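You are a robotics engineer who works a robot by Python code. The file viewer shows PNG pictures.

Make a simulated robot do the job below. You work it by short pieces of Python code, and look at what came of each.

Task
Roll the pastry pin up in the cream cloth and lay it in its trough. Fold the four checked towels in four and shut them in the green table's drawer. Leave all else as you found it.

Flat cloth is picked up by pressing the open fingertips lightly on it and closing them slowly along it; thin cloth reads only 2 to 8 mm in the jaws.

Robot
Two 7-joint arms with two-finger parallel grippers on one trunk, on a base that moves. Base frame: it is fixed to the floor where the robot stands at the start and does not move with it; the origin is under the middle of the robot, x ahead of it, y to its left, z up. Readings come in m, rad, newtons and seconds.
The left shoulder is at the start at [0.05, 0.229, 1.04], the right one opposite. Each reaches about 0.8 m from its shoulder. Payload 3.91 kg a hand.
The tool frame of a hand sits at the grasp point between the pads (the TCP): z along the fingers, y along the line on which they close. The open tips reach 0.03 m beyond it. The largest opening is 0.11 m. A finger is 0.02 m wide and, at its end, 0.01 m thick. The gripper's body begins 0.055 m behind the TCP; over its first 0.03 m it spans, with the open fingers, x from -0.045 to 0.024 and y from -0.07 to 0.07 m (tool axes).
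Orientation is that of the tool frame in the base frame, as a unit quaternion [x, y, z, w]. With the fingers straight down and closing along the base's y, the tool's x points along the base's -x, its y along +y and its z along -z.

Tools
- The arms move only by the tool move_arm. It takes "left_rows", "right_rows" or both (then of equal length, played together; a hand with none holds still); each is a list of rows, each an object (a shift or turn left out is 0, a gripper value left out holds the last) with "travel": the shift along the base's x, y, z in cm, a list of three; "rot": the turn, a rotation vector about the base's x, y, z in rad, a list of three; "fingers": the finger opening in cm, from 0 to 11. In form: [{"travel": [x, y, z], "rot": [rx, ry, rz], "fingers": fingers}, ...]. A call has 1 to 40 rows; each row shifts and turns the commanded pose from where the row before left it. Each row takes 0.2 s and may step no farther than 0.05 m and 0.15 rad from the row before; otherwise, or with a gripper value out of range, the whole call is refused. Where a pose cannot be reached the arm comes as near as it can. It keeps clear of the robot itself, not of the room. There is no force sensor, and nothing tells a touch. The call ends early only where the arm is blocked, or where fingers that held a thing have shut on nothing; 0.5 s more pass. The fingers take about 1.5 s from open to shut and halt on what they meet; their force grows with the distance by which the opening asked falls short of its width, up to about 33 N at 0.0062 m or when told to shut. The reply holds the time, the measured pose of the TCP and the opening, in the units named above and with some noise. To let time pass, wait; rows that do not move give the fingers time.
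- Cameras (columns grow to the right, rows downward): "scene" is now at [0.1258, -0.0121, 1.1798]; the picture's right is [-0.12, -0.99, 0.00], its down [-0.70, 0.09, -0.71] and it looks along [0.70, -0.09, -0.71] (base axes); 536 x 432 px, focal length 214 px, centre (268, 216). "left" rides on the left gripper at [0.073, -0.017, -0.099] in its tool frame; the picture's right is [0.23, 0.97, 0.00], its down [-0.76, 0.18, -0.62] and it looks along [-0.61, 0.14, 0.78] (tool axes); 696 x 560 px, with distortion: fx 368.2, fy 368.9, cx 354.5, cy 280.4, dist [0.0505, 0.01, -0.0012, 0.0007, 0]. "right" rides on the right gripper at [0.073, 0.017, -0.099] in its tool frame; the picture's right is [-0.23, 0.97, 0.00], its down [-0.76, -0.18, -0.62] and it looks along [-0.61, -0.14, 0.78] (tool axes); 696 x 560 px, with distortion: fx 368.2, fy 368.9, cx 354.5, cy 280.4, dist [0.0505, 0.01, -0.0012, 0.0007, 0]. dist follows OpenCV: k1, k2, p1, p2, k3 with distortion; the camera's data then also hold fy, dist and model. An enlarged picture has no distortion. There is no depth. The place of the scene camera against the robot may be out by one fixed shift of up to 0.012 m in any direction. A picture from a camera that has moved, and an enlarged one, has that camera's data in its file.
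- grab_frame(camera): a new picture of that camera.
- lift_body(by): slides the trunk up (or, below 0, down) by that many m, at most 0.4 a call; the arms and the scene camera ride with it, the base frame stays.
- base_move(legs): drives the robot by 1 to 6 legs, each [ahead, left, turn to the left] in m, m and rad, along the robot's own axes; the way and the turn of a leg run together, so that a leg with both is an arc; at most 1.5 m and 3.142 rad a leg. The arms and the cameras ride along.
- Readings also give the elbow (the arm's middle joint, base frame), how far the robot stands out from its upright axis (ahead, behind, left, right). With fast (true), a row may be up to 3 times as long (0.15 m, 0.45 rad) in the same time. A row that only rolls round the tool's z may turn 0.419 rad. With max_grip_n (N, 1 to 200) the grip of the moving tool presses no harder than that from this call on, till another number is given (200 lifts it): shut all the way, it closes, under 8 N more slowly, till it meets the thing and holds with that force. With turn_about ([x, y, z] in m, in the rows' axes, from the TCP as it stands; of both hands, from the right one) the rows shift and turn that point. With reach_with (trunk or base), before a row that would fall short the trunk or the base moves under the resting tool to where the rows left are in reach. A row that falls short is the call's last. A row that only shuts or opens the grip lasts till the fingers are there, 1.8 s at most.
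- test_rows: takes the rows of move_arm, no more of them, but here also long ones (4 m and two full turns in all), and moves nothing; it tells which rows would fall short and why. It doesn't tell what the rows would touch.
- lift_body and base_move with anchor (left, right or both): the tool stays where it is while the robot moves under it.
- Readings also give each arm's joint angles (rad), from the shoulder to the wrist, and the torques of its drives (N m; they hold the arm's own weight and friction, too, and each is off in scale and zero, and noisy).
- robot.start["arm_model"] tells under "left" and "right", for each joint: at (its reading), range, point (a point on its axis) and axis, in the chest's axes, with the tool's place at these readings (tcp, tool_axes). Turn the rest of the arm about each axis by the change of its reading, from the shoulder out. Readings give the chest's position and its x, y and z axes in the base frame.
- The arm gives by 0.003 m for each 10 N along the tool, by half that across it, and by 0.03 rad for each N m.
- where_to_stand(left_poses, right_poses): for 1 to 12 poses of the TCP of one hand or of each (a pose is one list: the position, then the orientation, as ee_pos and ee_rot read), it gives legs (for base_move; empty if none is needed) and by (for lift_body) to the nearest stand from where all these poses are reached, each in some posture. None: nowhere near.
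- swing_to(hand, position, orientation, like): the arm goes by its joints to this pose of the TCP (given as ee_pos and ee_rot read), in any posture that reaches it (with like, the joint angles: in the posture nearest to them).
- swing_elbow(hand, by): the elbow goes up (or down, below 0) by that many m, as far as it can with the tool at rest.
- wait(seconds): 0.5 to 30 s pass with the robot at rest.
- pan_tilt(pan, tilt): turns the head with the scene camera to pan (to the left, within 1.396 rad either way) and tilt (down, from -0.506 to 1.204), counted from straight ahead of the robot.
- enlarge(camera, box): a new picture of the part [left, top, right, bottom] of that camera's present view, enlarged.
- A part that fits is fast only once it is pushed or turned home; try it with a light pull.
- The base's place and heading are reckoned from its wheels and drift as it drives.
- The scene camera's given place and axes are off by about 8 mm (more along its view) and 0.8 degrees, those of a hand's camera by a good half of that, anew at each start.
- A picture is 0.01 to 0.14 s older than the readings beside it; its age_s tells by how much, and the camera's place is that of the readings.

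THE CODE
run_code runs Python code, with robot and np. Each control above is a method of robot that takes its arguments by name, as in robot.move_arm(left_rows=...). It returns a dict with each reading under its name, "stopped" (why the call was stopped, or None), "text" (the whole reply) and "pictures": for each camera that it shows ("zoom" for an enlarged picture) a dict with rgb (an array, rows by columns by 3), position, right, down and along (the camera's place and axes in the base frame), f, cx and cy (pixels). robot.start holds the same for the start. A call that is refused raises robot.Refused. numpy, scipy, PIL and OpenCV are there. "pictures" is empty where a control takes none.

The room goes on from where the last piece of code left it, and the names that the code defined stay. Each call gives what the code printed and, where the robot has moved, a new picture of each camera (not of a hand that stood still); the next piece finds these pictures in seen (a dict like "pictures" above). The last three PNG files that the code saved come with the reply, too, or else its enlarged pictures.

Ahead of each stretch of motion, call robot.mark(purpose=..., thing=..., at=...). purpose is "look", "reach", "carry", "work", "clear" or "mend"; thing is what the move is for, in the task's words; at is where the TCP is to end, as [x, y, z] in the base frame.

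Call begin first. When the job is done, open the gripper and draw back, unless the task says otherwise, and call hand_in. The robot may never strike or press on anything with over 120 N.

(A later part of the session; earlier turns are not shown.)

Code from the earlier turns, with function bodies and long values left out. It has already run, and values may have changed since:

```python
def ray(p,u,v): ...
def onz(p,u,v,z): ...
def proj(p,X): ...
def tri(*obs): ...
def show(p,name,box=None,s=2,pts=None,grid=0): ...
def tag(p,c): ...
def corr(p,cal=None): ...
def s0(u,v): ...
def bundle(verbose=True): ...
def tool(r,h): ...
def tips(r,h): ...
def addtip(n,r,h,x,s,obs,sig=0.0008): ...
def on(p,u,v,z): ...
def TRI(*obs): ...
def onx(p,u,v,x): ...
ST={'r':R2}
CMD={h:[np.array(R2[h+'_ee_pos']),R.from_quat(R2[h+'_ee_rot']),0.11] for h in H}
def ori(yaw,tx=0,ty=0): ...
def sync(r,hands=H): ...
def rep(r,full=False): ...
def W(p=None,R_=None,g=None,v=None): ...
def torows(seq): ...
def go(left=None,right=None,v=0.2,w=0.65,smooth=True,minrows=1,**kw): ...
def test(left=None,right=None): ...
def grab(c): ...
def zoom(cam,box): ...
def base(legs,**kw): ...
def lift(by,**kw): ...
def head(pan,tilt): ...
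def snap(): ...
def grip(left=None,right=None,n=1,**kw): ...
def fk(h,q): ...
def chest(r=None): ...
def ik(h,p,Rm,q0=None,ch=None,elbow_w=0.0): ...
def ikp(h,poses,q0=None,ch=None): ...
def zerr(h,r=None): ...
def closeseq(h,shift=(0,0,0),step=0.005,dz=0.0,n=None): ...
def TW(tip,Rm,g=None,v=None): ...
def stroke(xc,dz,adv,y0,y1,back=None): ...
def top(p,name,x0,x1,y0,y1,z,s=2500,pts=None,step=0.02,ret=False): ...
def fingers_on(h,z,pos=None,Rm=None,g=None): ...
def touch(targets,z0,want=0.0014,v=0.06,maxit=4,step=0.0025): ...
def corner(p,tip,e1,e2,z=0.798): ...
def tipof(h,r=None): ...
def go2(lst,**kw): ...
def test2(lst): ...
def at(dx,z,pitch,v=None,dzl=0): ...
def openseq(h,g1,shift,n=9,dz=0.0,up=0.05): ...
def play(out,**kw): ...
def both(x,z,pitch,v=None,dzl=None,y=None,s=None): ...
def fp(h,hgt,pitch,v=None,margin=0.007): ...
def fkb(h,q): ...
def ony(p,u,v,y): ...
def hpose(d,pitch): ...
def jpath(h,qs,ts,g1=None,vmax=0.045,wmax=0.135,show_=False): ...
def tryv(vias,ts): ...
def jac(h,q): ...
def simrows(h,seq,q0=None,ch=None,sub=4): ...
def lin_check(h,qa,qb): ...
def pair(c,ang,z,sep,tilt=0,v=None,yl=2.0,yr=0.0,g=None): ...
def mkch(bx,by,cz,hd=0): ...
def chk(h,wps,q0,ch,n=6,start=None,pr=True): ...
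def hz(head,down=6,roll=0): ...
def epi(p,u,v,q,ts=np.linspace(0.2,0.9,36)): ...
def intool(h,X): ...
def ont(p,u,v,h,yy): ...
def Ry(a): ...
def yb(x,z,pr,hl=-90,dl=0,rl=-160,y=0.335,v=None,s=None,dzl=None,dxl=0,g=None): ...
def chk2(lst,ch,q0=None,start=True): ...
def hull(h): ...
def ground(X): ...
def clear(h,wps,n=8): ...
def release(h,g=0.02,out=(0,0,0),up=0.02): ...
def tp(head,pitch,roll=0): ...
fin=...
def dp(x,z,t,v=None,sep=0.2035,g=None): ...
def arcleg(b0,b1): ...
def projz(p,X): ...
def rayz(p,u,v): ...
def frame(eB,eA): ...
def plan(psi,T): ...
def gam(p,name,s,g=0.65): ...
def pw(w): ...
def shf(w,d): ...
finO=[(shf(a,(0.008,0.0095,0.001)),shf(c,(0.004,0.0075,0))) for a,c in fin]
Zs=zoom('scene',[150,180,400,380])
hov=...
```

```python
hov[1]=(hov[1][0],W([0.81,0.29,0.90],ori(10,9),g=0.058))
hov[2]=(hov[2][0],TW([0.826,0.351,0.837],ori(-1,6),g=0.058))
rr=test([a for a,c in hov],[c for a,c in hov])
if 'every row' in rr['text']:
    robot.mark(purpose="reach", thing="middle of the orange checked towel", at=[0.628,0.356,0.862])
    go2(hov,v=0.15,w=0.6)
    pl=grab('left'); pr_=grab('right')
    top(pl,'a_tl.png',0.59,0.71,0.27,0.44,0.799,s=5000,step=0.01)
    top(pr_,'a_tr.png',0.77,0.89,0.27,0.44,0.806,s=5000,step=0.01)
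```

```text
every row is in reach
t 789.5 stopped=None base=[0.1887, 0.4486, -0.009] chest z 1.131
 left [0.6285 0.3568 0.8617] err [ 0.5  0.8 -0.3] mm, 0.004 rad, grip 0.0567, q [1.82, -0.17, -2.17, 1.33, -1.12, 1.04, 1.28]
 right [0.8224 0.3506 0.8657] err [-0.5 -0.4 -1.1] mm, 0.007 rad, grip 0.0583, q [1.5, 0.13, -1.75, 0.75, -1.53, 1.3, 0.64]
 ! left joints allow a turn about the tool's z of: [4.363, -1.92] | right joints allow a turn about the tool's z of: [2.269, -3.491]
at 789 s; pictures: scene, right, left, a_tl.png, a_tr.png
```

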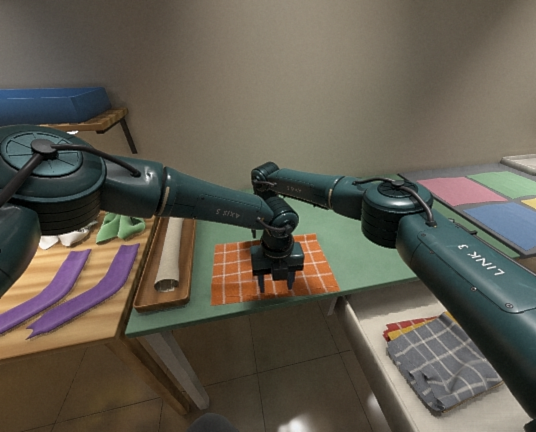

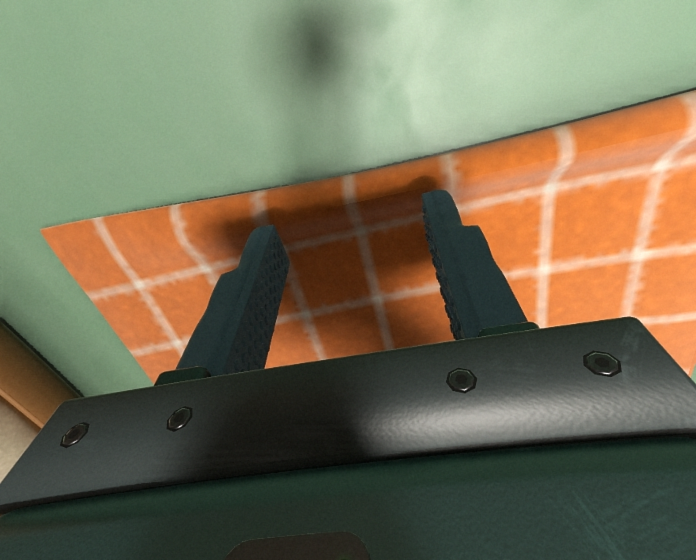

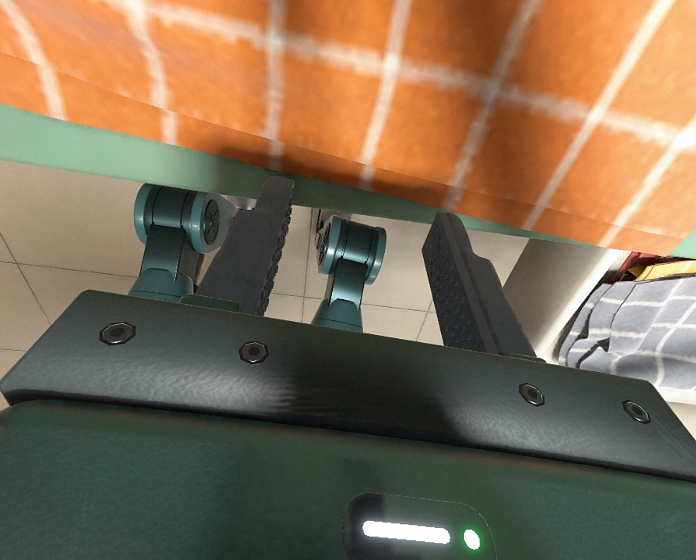

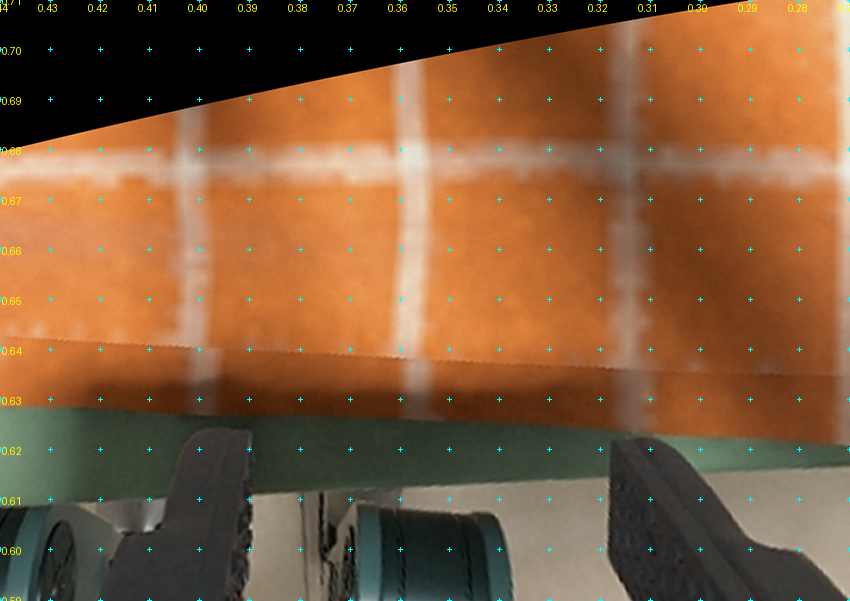

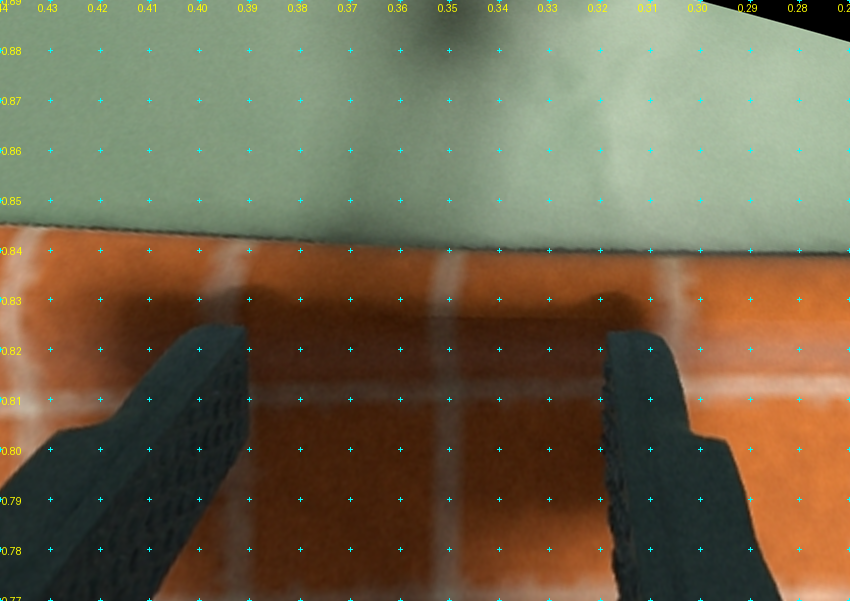

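```python
robot.mark(purpose="reach", thing="middle of the orange checked towel", at=[0.6255,0.357,0.826])
RR=ori(-1.5,6)
go2([(W([0.6255,0.357,0.838],ori(-3)),W([0.8245,0.3505,0.842],RR)),(W([0.6255,0.357,0.8258],ori(-3),v=0.025),W([0.8245,0.3505,0.8297],RR,v=0.025))],v=0.06)
print(zerr('left'),zerr('right'))
pl=grab('left')
top(pl,'a_tl.png',0.59,0.71,0.27,0.44,0.799,s=5000,step=0.01)
```

```text
t 791.7 stopped=None base=[0.1887, 0.4487, -0.009] chest z 1.130
 left [0.6262 0.3576 0.8273] err [0.7 0.6 1.5] mm, 0.004 rad, grip 0.0554, q [1.72, -0.17, -2.16, 1.29, -1.23, 1.04, 1.28]
 right [0.8245 0.3513 0.832 ] err [0.  0.8 2.3] mm, 0.002 rad, grip 0.0578, q [1.44, 0.09, -1.77, 0.66, -1.55, 1.25, 0.62]
 ! left joints allow a turn about the tool's z of: [4.189, -1.92] | right joints allow a turn about the tool's z of: [2.269, -3.491]
0.0015000000000000568 0.0022999999999999687
at 792 s; pictures: scene, right, left, a_tl.png
```

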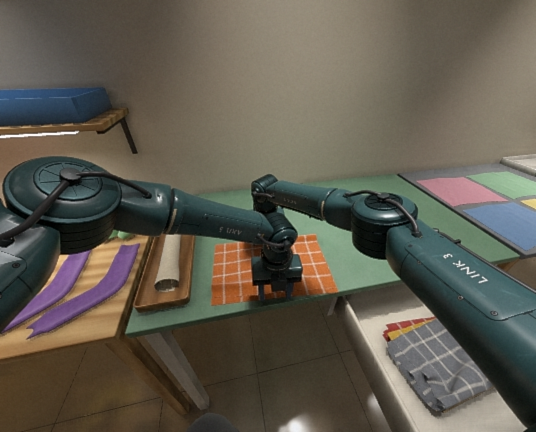

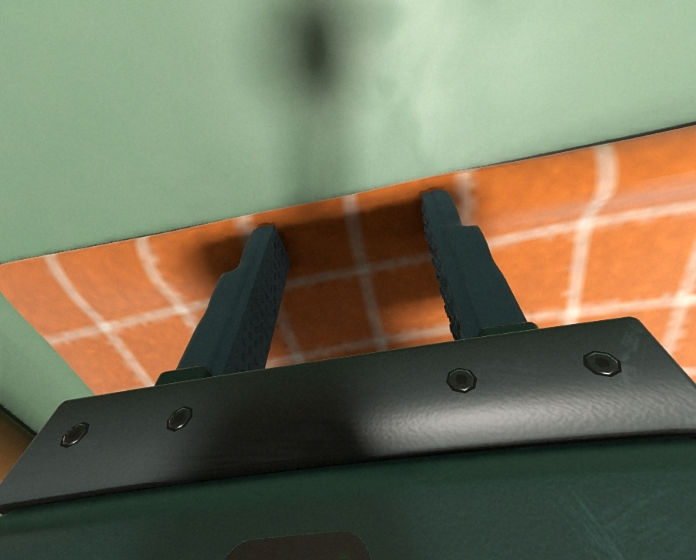

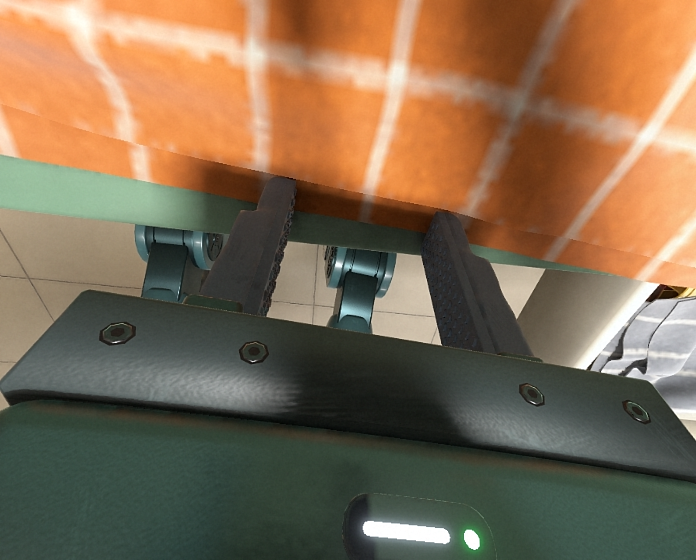

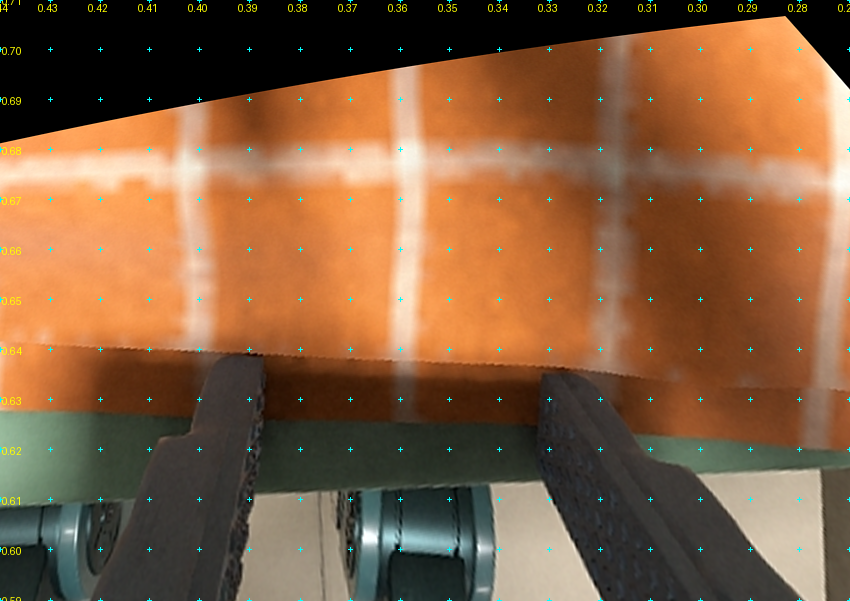

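```python
go(left=[W([0.6245,0.357,0.8315],ori(-3)),W([0.6228,0.357,0.8305],ori(-3)),W([0.6228,0.357,0.8258],ori(-3))],v=0.02,smooth=False)
pl=grab('left')
top(pl,'a_tl0.png',0.59,0.71,0.27,0.44,0.799,s=5000,step=0.01)
play({'left':closeseq('left',n=8),'right':closeseq('right',n=8)})
pl=grab('left'); pr_=grab('right')
```

```text
t 792.7 stopped=None base=[0.1887, 0.4487, -0.009] chest z 1.131
 left [0.6233 0.3571 0.827 ] err [0.5 0.1 1.2] mm, 0.002 rad, grip 0.0551, q [1.72, -0.16, -2.16, 1.3, -1.23, 1.04, 1.28]
 right [0.8245 0.3513 0.8321] err [0.  0.8 2.4] mm, 0.002 rad, grip 0.0578, q [1.44, 0.09, -1.77, 0.66, -1.55, 1.25, 0.62]
 ! left joints allow a turn about the tool's z of: [4.363, -1.92]
t 796.9 stopped=stopped in row 8 (right hand): the held thing left the tool; the commanded pose is now the measured one base=[0.1887, 0.4487, -0.009] chest z 1.130
 left [0.6227 0.3578 0.8271] err [-0.1  0.8  1.3] mm, 0.002 rad, grip 0.0127, q [1.72, -0.16, -2.16, 1.31, -1.23, 1.03, 1.29]
 right [0.8241 0.3516 0.8323] err [-0.4  1.1  2.6] mm, 0.007 rad, grip 0.0140, q [1.44, 0.09, -1.76, 0.68, -1.55, 1.25, 0.62]
 ! left joints allow a turn about the tool's z of: [4.189, -1.92] | right joints allow a turn about the tool's z of: [2.269, -3.491] | stopped in row 8 (right hand): the held thing left the tool; the commanded pose is now the measured one
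Traceback (most recent call last):
  File "code270", line 4, in <module>
    play({'left':closeseq('left',n=8),'right':closeseq('right',n=8)})
    ~~~~^^^^^^^^^^^^^^^^^^^^^^^^^^^^^^^^^^^^^^^^^^^^^^^^^^^^^^^^^^^^^
  File "code68", line 5, in play
    return _play({h:list(s)+[s[-1]]*(n-len(s)) for h,s in out.items()},**kw)
  File "code10", line 74, in play
    rep(r,full); sync(r,list(out)); raise RuntimeError('stopped: %s'%r['stopped'])
                                    ^^^^^^^^^^^^^^^^^^^^^^^^^^^^^^^^^^^^^^^^^^^^^^
RuntimeError: stopped: stopped in row 8 (right hand): the held thing left the tool; the commanded pose is now the measured one
at 797 s; pictures: scene, right, left, a_tl0.png
```

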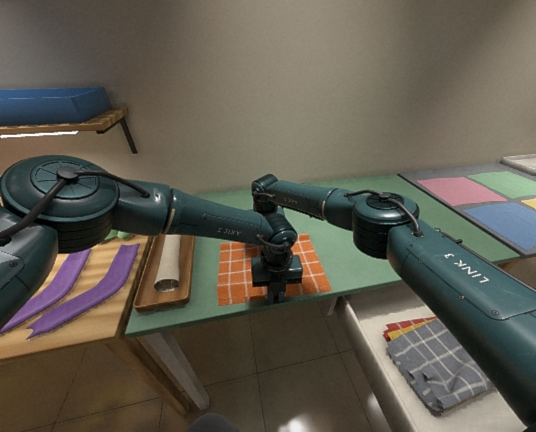

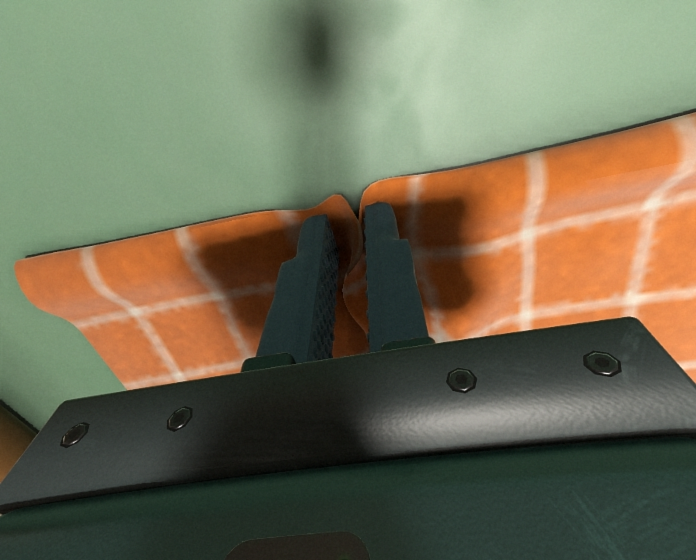

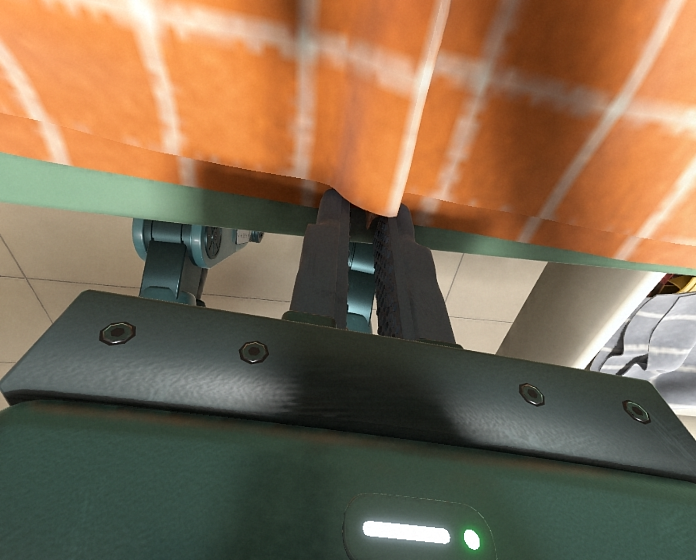

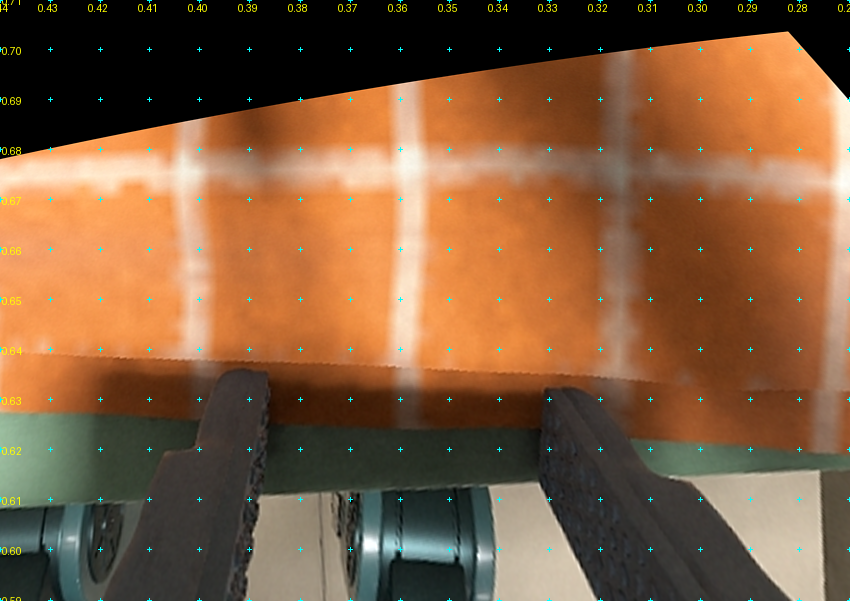

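```python
Z1=zoom('right',[260,160,440,370]); gam(Z1,'a_r.png',1.4,0.55)
Z2=zoom('left',[280,130,460,320]); gam(Z2,'a_l.png',1.4,0.55)
print(CMD)
```

```text
{'left': [array([0.6227, 0.3578, 0.8271]), Rotation.from_matrix(array([[ 9.98648915e-01, -5.19648198e-02, -5.19648198e-05],
                            [-5.19648198e-02, -9.98646916e-01, -1.99864692e-03],
                            [ 5.19648198e-05,  1.99864692e-03, -9.99998001e-01]])), 0], 'right': [array([0.8241, 0.3516, 0.8323]), Rotation.from_matrix(array([[ 0.99409972, -0.02352918,  0.10588729],
                            [-0.02437635, -0.99968031,  0.00671349],
                            [ 0.10569548, -0.00925502, -0.99435548]])), 0]}
at 797 s; pictures: a_r.png, a_l.png
```

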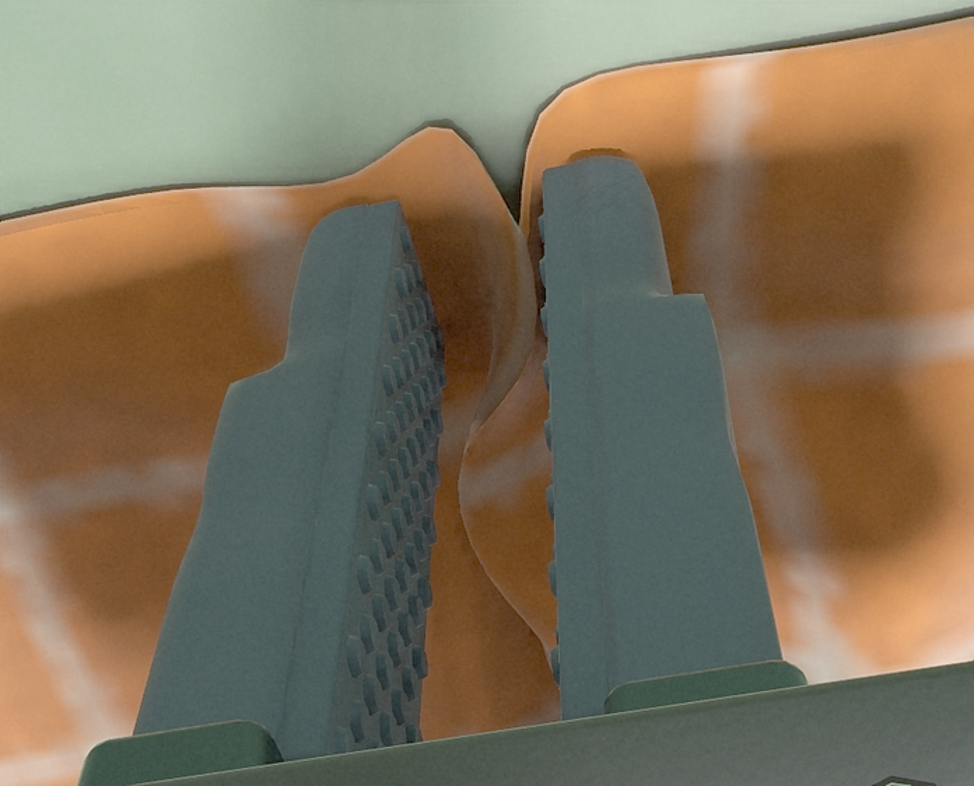

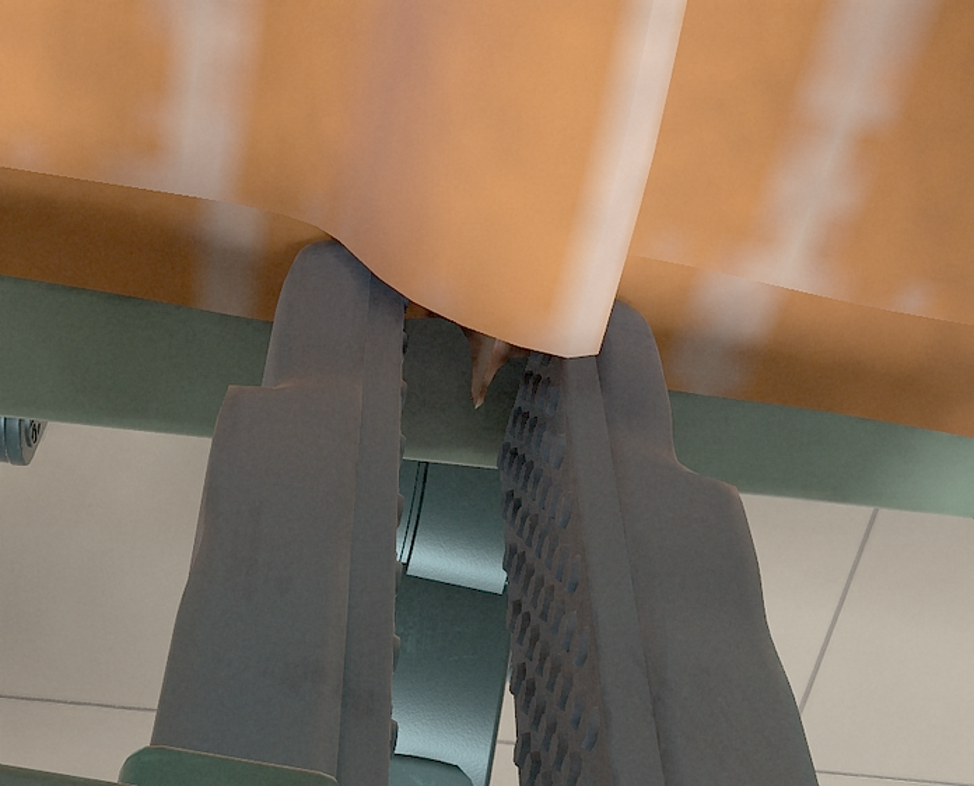

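```python
for h,dz in (('left',-0.001),('right',-0.002)): CMD[h][2]=0.014
seq={}
for h,dz in (('left',-0.001),('right',-0.002)):
    p,Rm,_=CMD[h]; seq[h]=[(p,Rm,0.014)]+[(p+[0,0,dz],Rm,0.0)]*5
play(seq)
gl,gr=ST['r']['left_grip_width'],ST['r']['right_grip_width']
if gl>0.002 and gr>0.003:
    robot.mark(purpose="work", thing="orange checked towel", at=[0.625,0.357,0.878])
    go(left=[W([0.624,0.356,0.878],ori(-2))],right=[W([0.823,0.350,0.881],ori(-1.5,5))],v=0.06)
    Zs=zoom('scene',[190,200,370,340]); gam(Zs,'a_s.png',2)
```

```text
t 797.9 stopped=None base=[0.1887, 0.4487, -0.009] chest z 1.130
 left [0.6233 0.3576 0.8269] err [ 0.6 -0.2  0.8] mm, 0.004 rad, grip 0.0022, q [1.72, -0.16, -2.16, 1.31, -1.23, 1.03, 1.29]
 right [0.8247 0.3518 0.8323] err [0.6 0.2 2. ] mm, 0.003 rad, grip 0.0027, q [1.44, 0.09, -1.76, 0.67, -1.55, 1.25, 0.61]
 ! left joints allow a turn about the tool's z of: [4.189, -1.92] | right joints allow a turn about the tool's z of: [2.269, -3.491]
at 798 s; pictures: scene, right, left
```

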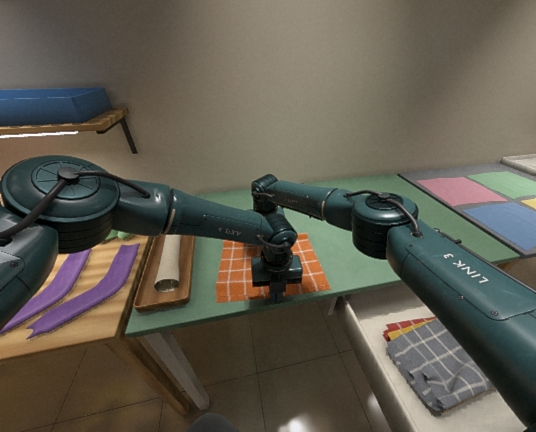

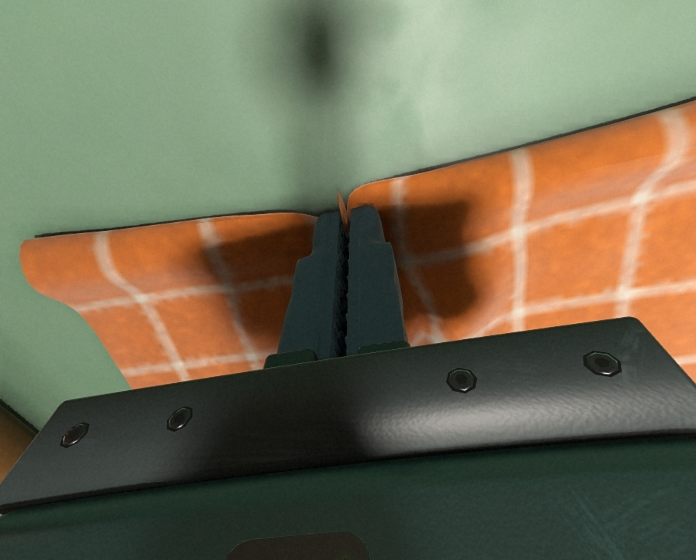

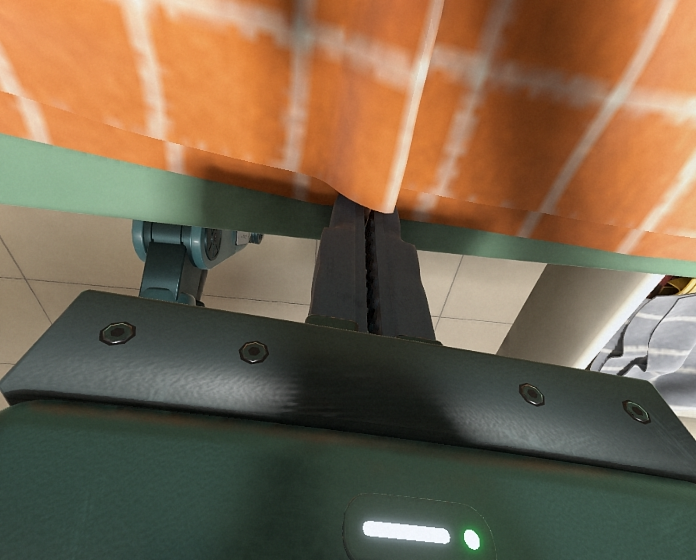

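```python
robot.mark(purpose="work", thing="orange checked towel", at=[0.625,0.356,0.878])
go(left=[W([0.624,0.356,0.878],ori(-2))],right=[W([0.8235,0.350,0.882],ori(-1.5,5))],v=0.06)
Zs=zoom('scene',[190,200,370,340]); gam(Zs,'a_s.png',2)
```

```text
t 799.6 stopped=None base=[0.1887, 0.4487, -0.009] chest z 1.130
 left [0.625  0.3559 0.8774] err [ 1.  -0.1 -0.6] mm, 0.002 rad, grip 0.0022, q [1.81, -0.13, -2.09, 1.35, -1.18, 1.11, 1.3]
 right [0.824  0.3503 0.8814] err [ 0.5  0.3 -0.6] mm, 0.004 rad, grip 0.0027, q [1.52, 0.12, -1.74, 0.72, -1.52, 1.35, 0.63]
 ! left joints allow a turn about the tool's z of: [4.363, -1.92] | right joints allow a turn about the tool's z of: [2.269, -3.491]
at 800 s; pictures: scene, right, left, a_s.png
```

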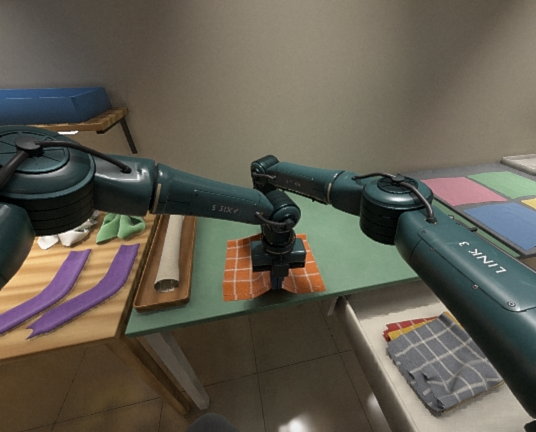

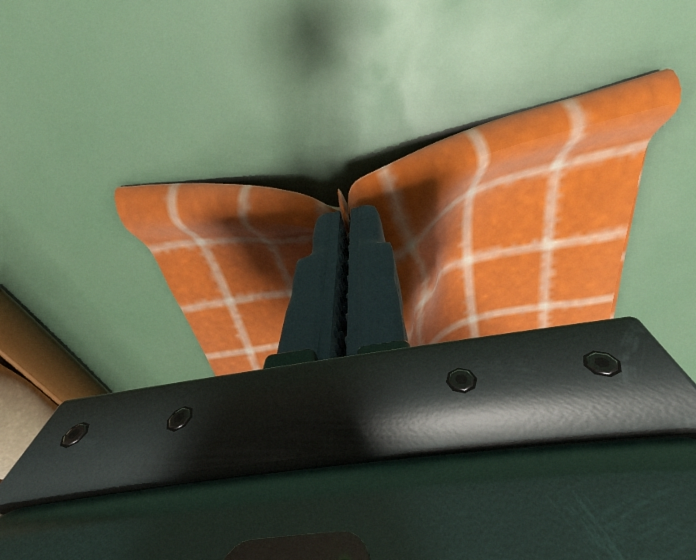

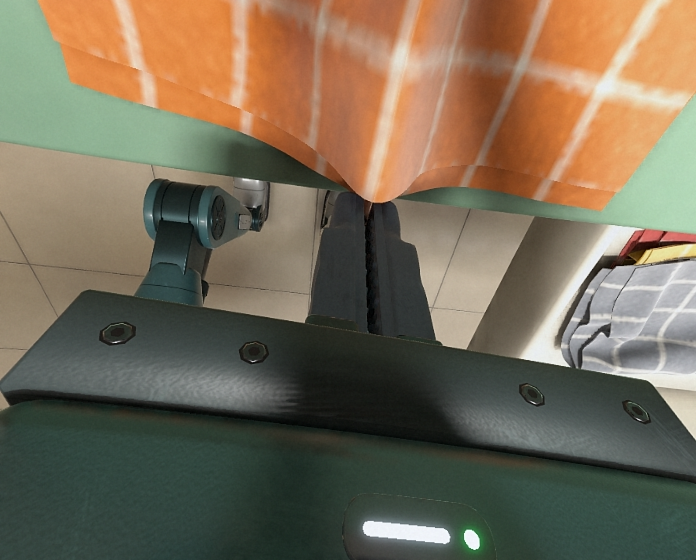

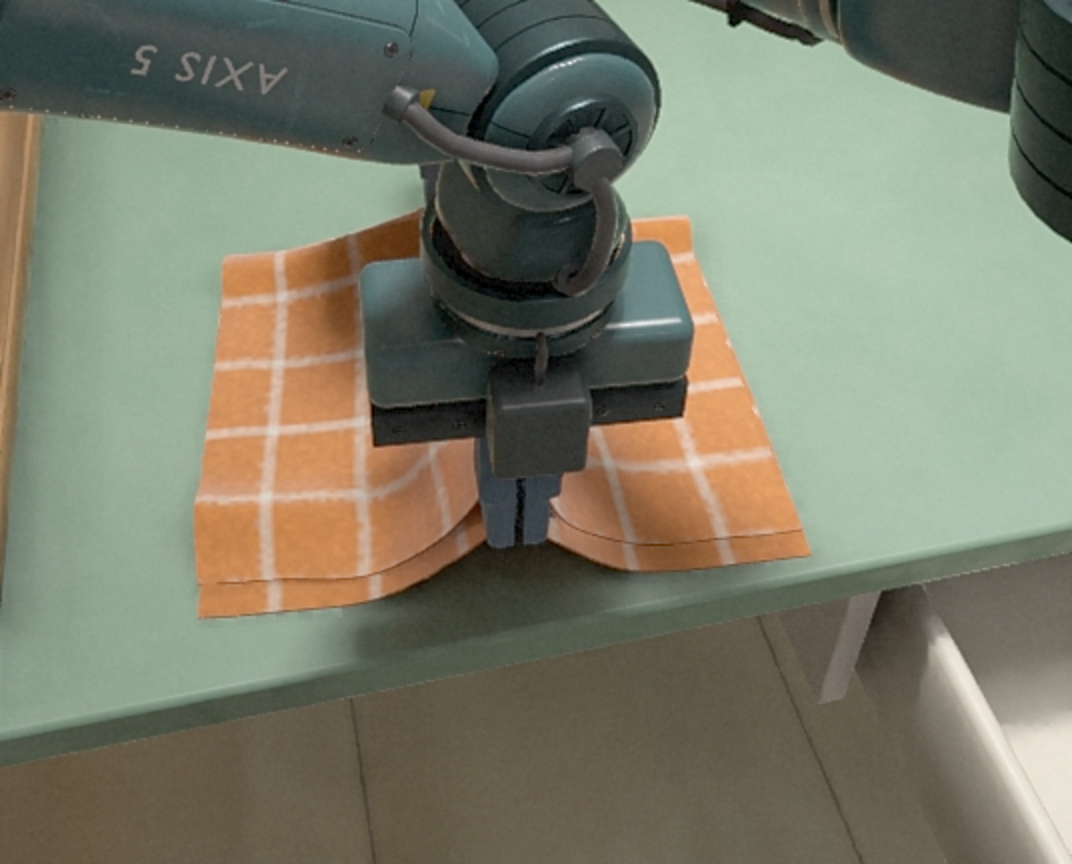

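```python
S_=0.2018
lst=[pair((0.712,0.348),-2,0.93,S_,yl=0),pair((0.705,0.34),-6,0.985,S_,yl=0)]+[pair((0.70,0.335-0.005*i),a,0.995+0.001*i,S_,yl=0.3) for i,a in enumerate((-22,-39,-56,-73,-88.8))]
chk2(lst,chest())
rr=test([a for a,c in lst],[c for a,c in lst])
if 'every row' in rr['text']:
    robot.mark(purpose="work", thing="orange checked towel", at=[0.702,0.214,1.029])
    go2(lst,v=0.1,w=0.5)
    _=zoom('scene',[190,130,400,300]); Zs=zoom('scene',[190,130,400,300]); gam(Zs,'a_s.png',2)
```

```text
left [0.611 0.352 0.96 ] [ 1.97 -0.1  -1.98  1.41 -1.08  1.23  1.31] [np.float64(0.0), np.float64(0.0), array([0.53 , 0.627, 1.241])]
  left [0.605 0.351 1.015] [ 2.05 -0.07 -1.89  1.41 -1.03  1.33  1.24] [np.float64(0.0), np.float64(0.0), array([0.521, 0.633, 1.266])]
  left [0.606 0.373 1.025] [ 2.04  0.01 -1.86  1.47 -1.06  1.37  0.97] [np.float64(0.0), np.float64(0.0), array([0.523, 0.657, 1.266])]
  left [0.622 0.393 1.026] [ 2.01  0.07 -1.84  1.47 -1.11  1.4   0.64] [np.float64(0.0), np.float64(0.0), array([0.528, 0.676, 1.257])]
  left [0.644 0.409 1.027] [ 1.97  0.1  -1.82  1.42 -1.15  1.45  0.28] [np.float64(0.0), np.float64(0.0), array([0.532, 0.687, 1.246])]
  left [0.67  0.416 1.028] [ 1.93  0.1  -1.79  1.32 -1.18  1.49 -0.1 ] [np.float64(0.0), np.float64(0.0), array([0.537, 0.685, 1.235])]
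  left [0.698 0.416 1.029] [ 1.89  0.06 -1.77  1.17 -1.21  1.53 -0.46] [np.float64(0.0), np.float64(0.0), array([0.541, 0.672, 1.224])]
  right [0.813 0.344 0.96 ] [ 1.65  0.12 -1.69  0.71 -1.44  1.56  0.61] [np.float64(0.0), np.float64(0.0), array([0.55 , 0.198, 1.152])]
  right [0.805 0.329 1.015] [ 1.74  0.18 -1.67  0.77 -1.41  1.64  0.69] [np.float64(0.0), np.float64(0.0), array([0.545, 0.181, 1.18 ])]
  right [0.794 0.297 1.025] [ 1.77  0.3  -1.68  0.92 -1.39  1.65  0.99] [np.float64(0.0), np.float64(0.0), array([0.537, 0.143, 1.188])]
  right [0.778 0.267 1.026] [ 1.79  0.42 -1.69  1.06 -1.38  1.64  1.31] [np.float64(0.0), np.float64(0.0), array([0.525, 0.107, 1.191])]
  right [0.756 0.241 1.027] [ 1.81  0.54 -1.71  1.22 -1.37  1.63  1.64] [np.float64(0.0), np.float64(0.0), array([0.508, 0.073, 1.194])]
  right [0.73  0.224 1.028] [ 1.84  0.65 -1.72  1.38 -1.36  1.63  1.98] [np.float64(0.0), np.float64(0.0), array([0.489, 0.044, 1.197])]
  right [0.702 0.214 1.029] [ 1.87  0.74 -1.74  1.52 -1.35  1.62  2.31] [np.float64(0.0), np.float64(0.0), array([0.472, 0.022, 1.199])]
every row is in reach
t 804.9 stopped=None base=[0.1887, 0.4487, -0.009] chest z 1.130
 left [0.6981 0.4145 1.0282] err [ 0.2 -1.4 -0.8] mm, 0.002 rad, grip 0.0022, q [1.88, 0.05, -1.76, 1.17, -1.22, 1.54, -0.46]
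 right [0.703  0.2137 1.0275] err [ 0.9 -0.4 -1.5] mm, 0.003 rad, grip 0.0024, q [1.87, 0.74, -1.74, 1.52, -1.36, 1.62, 2.31]
 ! left joints allow a turn about the tool's z of: [2.443, -3.84] | right joints allow a turn about the tool's z of: [0.698, -5.236]
at 806 s; pictures: scene, right, left, a_s.png
```

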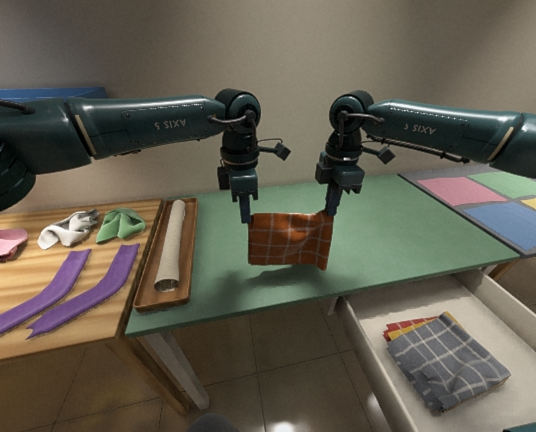

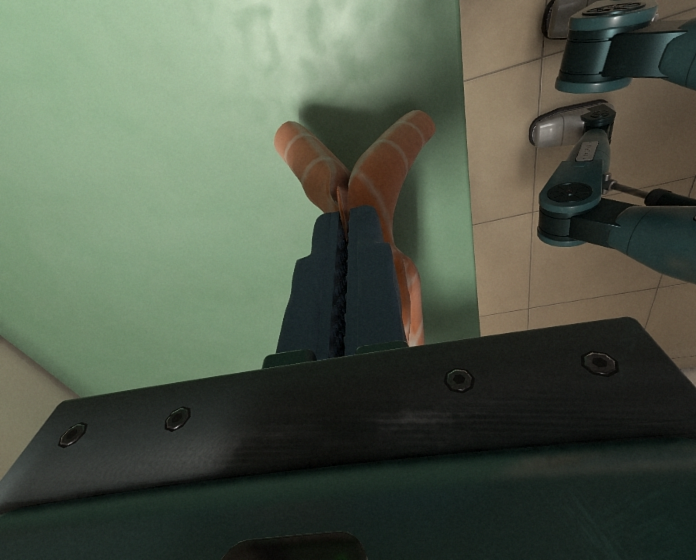

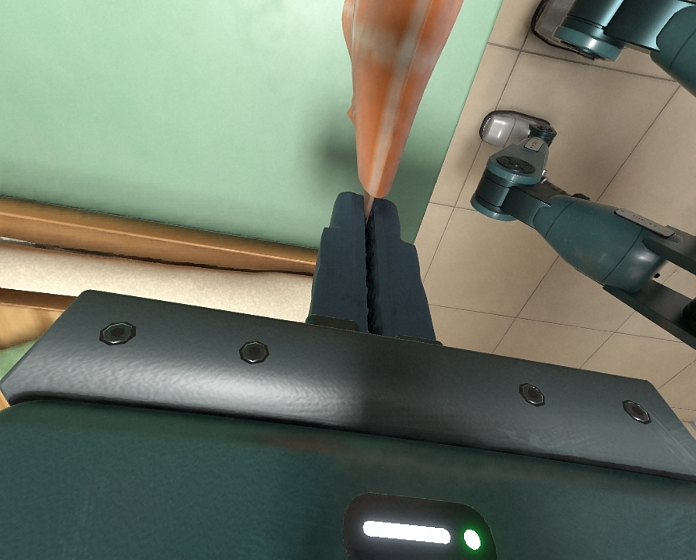

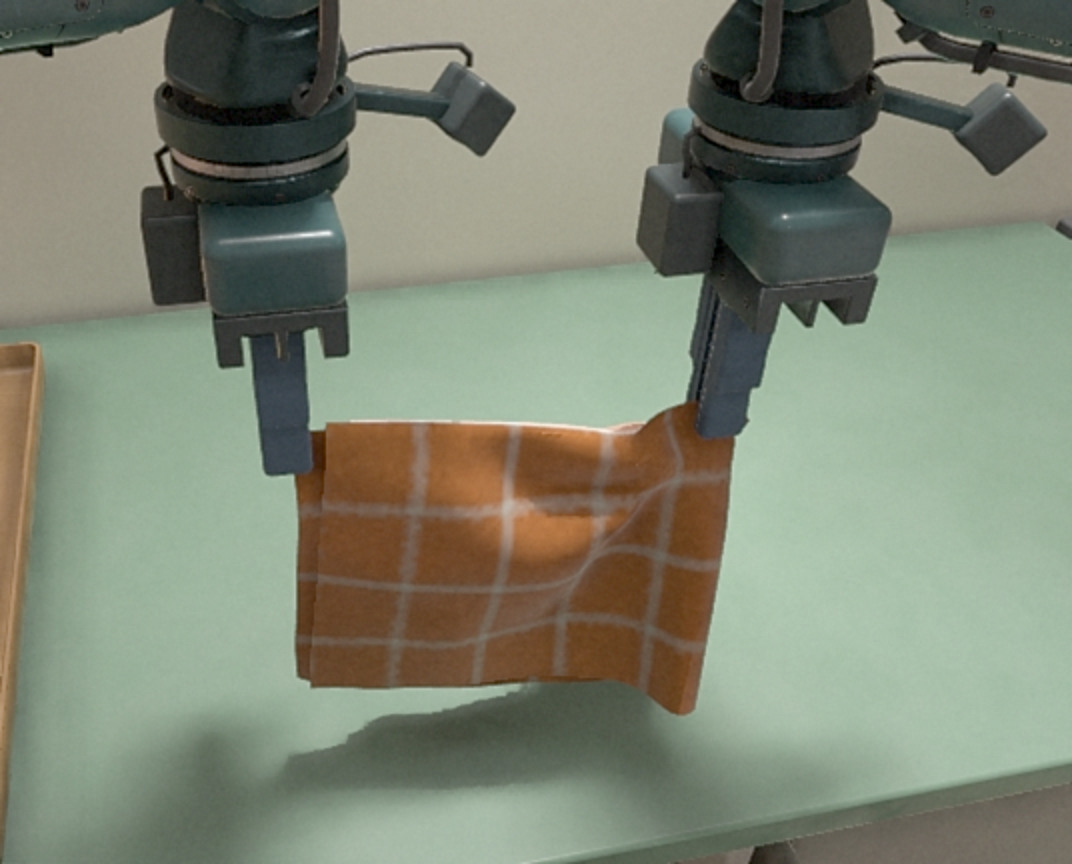

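```python
ps=grab('scene')
Zd=zoom('scene',[330,260,536,432])
top(Zd,'a_top.png',0.28,0.66,-0.30,0.22,0.675,s=1800)
gam(Zd,'a_s.png',2)
```

```text
at 806 s; pictures: a_top.png, a_s.png
```

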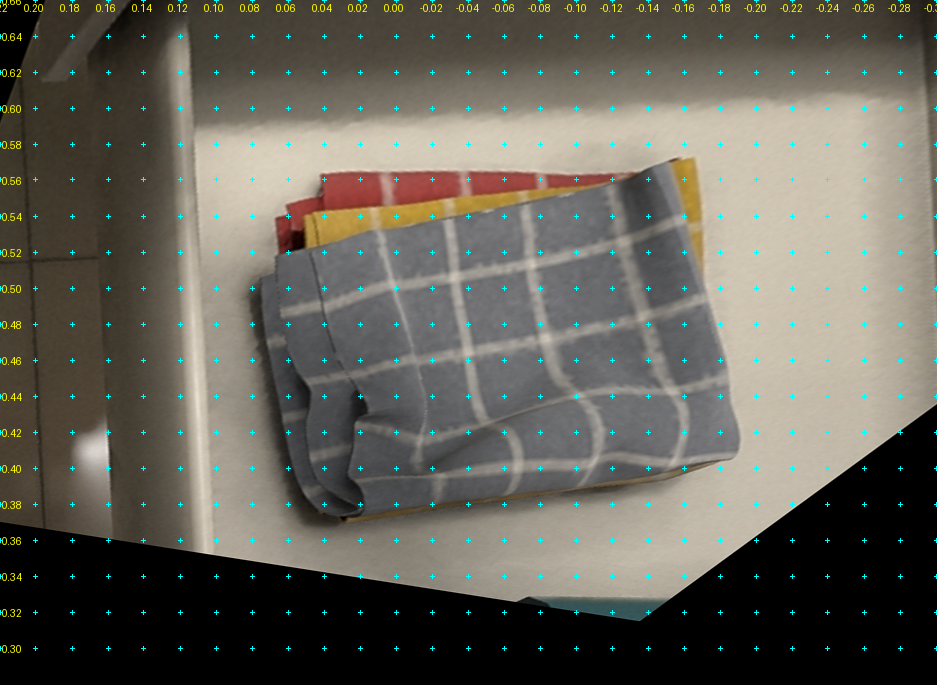

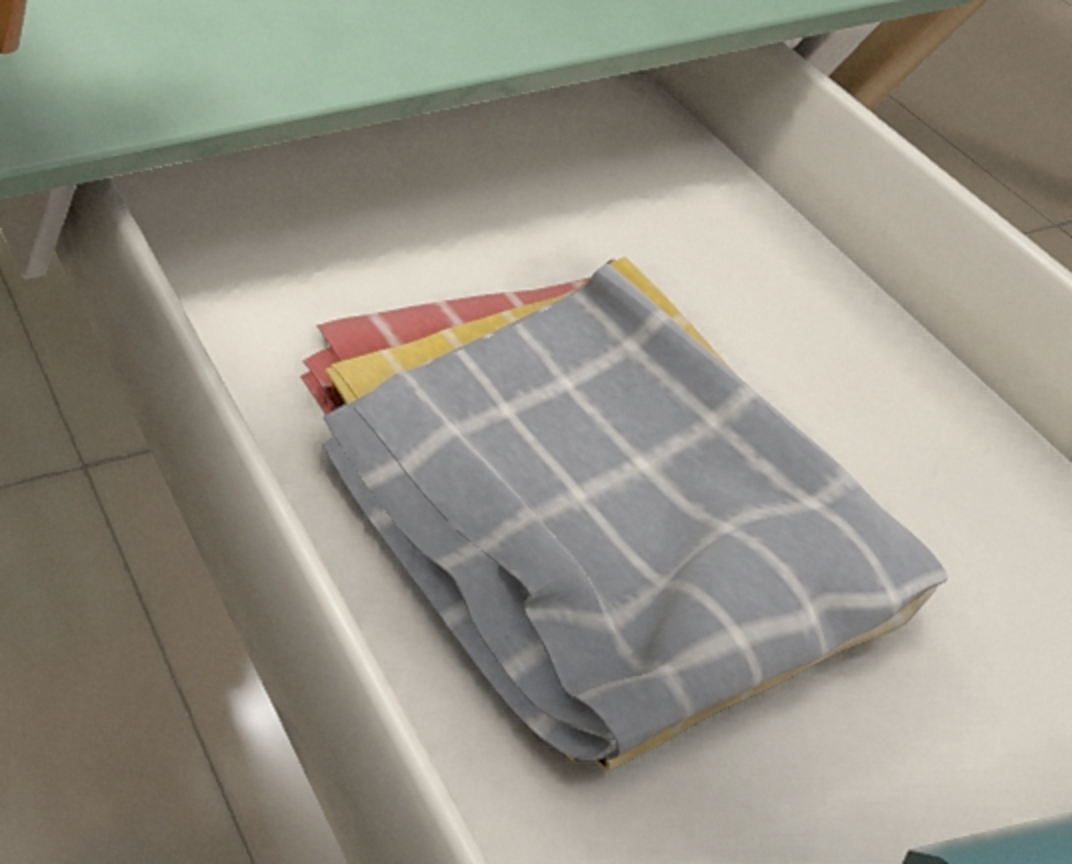

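```python
b=np.array(ST['r']['robot x, y, heading'])
b1=[0.035,0.41,0.0]; b2=[0.043,0.065,0.015]
legs=[arcleg(b,b1),arcleg(b1,b2)]; print(legs)
robot.mark(purpose="carry", thing="orange checked towel", at=[0.56,-0.06,1.029])
base(legs)
head(-0.2,0.85)
print(tipof('left'),tipof('right'))
```

```text
[[-0.15352481252359956, -0.03939138877464653, 0.009], [0.005412349999437311, -0.345053531225742, 0.015]]
t 810.0 stopped=None base=[0.05, 0.0651, 0.026] chest z 1.130
 left [0.5576 0.0513 1.0284] err [0. 0. 0.] mm, 0.000 rad, grip 0.0022, q [1.88, 0.05, -1.76, 1.17, -1.22, 1.54, -0.46]
 right [ 0.5686 -0.1495  1.0278] err [0. 0. 0.] mm, 0.000 rad, grip 0.0024, q [1.87, 0.74, -1.74, 1.52, -1.36, 1.62, 2.31]
[0.5575 0.0517 0.9984] [ 0.56868485 -0.14909754  0.99790012]
at 811 s; pictures: scene, right, left
```

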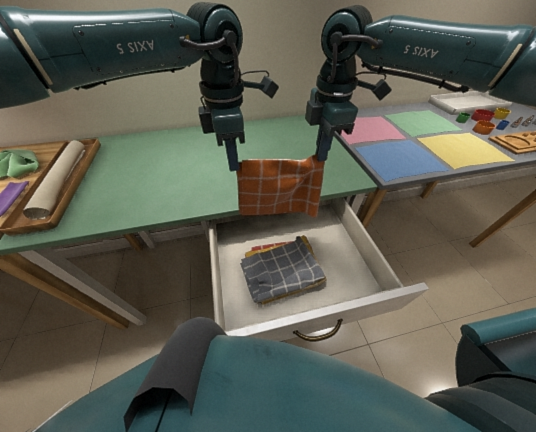

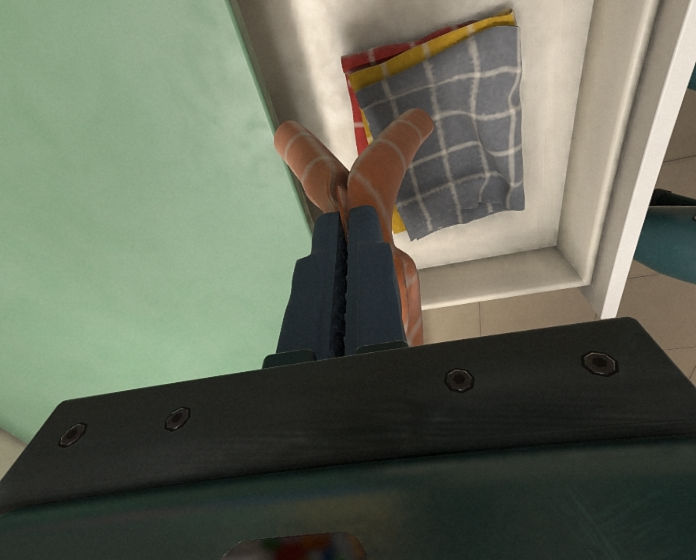

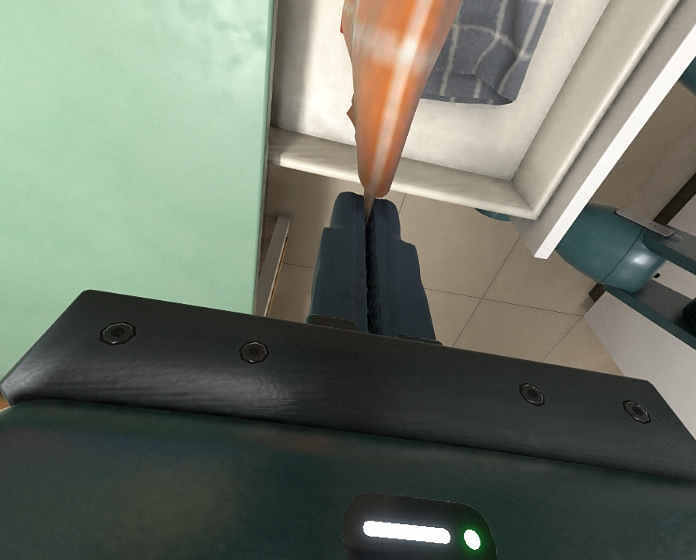

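```python
pl=grab('left'); pr_=grab('right'); ps=grab('scene')
top(pr_,'a_top.png',0.28,0.66,-0.26,0.16,0.678,s=2000)
print('table edge R',[on(pr_,u,v,0.797).round(3) for u,v in [(228,0),(272,125),(312,230)]])
print('table edge L',[on(pl,u,v,0.797).round(3) for u,v in [(273,0),(266,160),(254,300)]])
print('panel R',[on(pr_,u,v,0.76).round(3) for u,v in [(658,0),(678,0),(604,318),(620,318)]])
print('panel L',[on(pl,u,v,0.76).round(3) for u,v in [(534,256),(548,258),(690,22),(696,50)]])
print('grey L',[on(pl,u,v,0.675).round(3) for u,v in [(512,101),(425,98)]])
for k,(a,c) in dict(gfr=((355,88),(299,236)),gnr=((517,26),(326,277)),gnl=((524,208),(255,304)),gfl=((412,240),(240,264))).items():
    print(k,TRI((pr_,*a),(ps,*c)))
Zd=zoom('scene',[225,215,345,315]); gam(Zd,'a_s.png',2)
```

```text
table edge R [array([ 0.643, -0.228,  0.797]), array([ 0.639, -0.146,  0.797]), array([ 0.63 , -0.041,  0.797])]
table edge L [array([0.635, 0.012, 0.797]), array([0.626, 0.127, 0.797]), array([0.617, 0.304, 0.797])]
panel R [array([ 0.33 , -0.168,  0.76 ]), array([ 0.316, -0.165,  0.76 ]), array([0.284, 0.179, 0.76 ]), array([0.264, 0.182, 0.76 ])]
panel L [array([0.302, 0.171, 0.76 ]), array([0.285, 0.169, 0.76 ]), array([ 0.319, -0.057,  0.76 ]), array([ 0.299, -0.044,  0.76 ])]
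grey L [array([0.384, 0.036, 0.675]), array([0.479, 0.059, 0.675])]
gfr (array([ 0.5705, -0.1373,  0.6835]), [0.003, 0.003])
gnr (array([ 0.4095, -0.1669,  0.6986]), [0.0018, 0.0018])
gnl (array([0.3734, 0.0409, 0.68  ]), [0.0017, 0.0017])
gfl (array([0.5176, 0.0753, 0.6579]), [0.0029, 0.0029])
at 811 s; pictures: a_top.png, a_s.png
```

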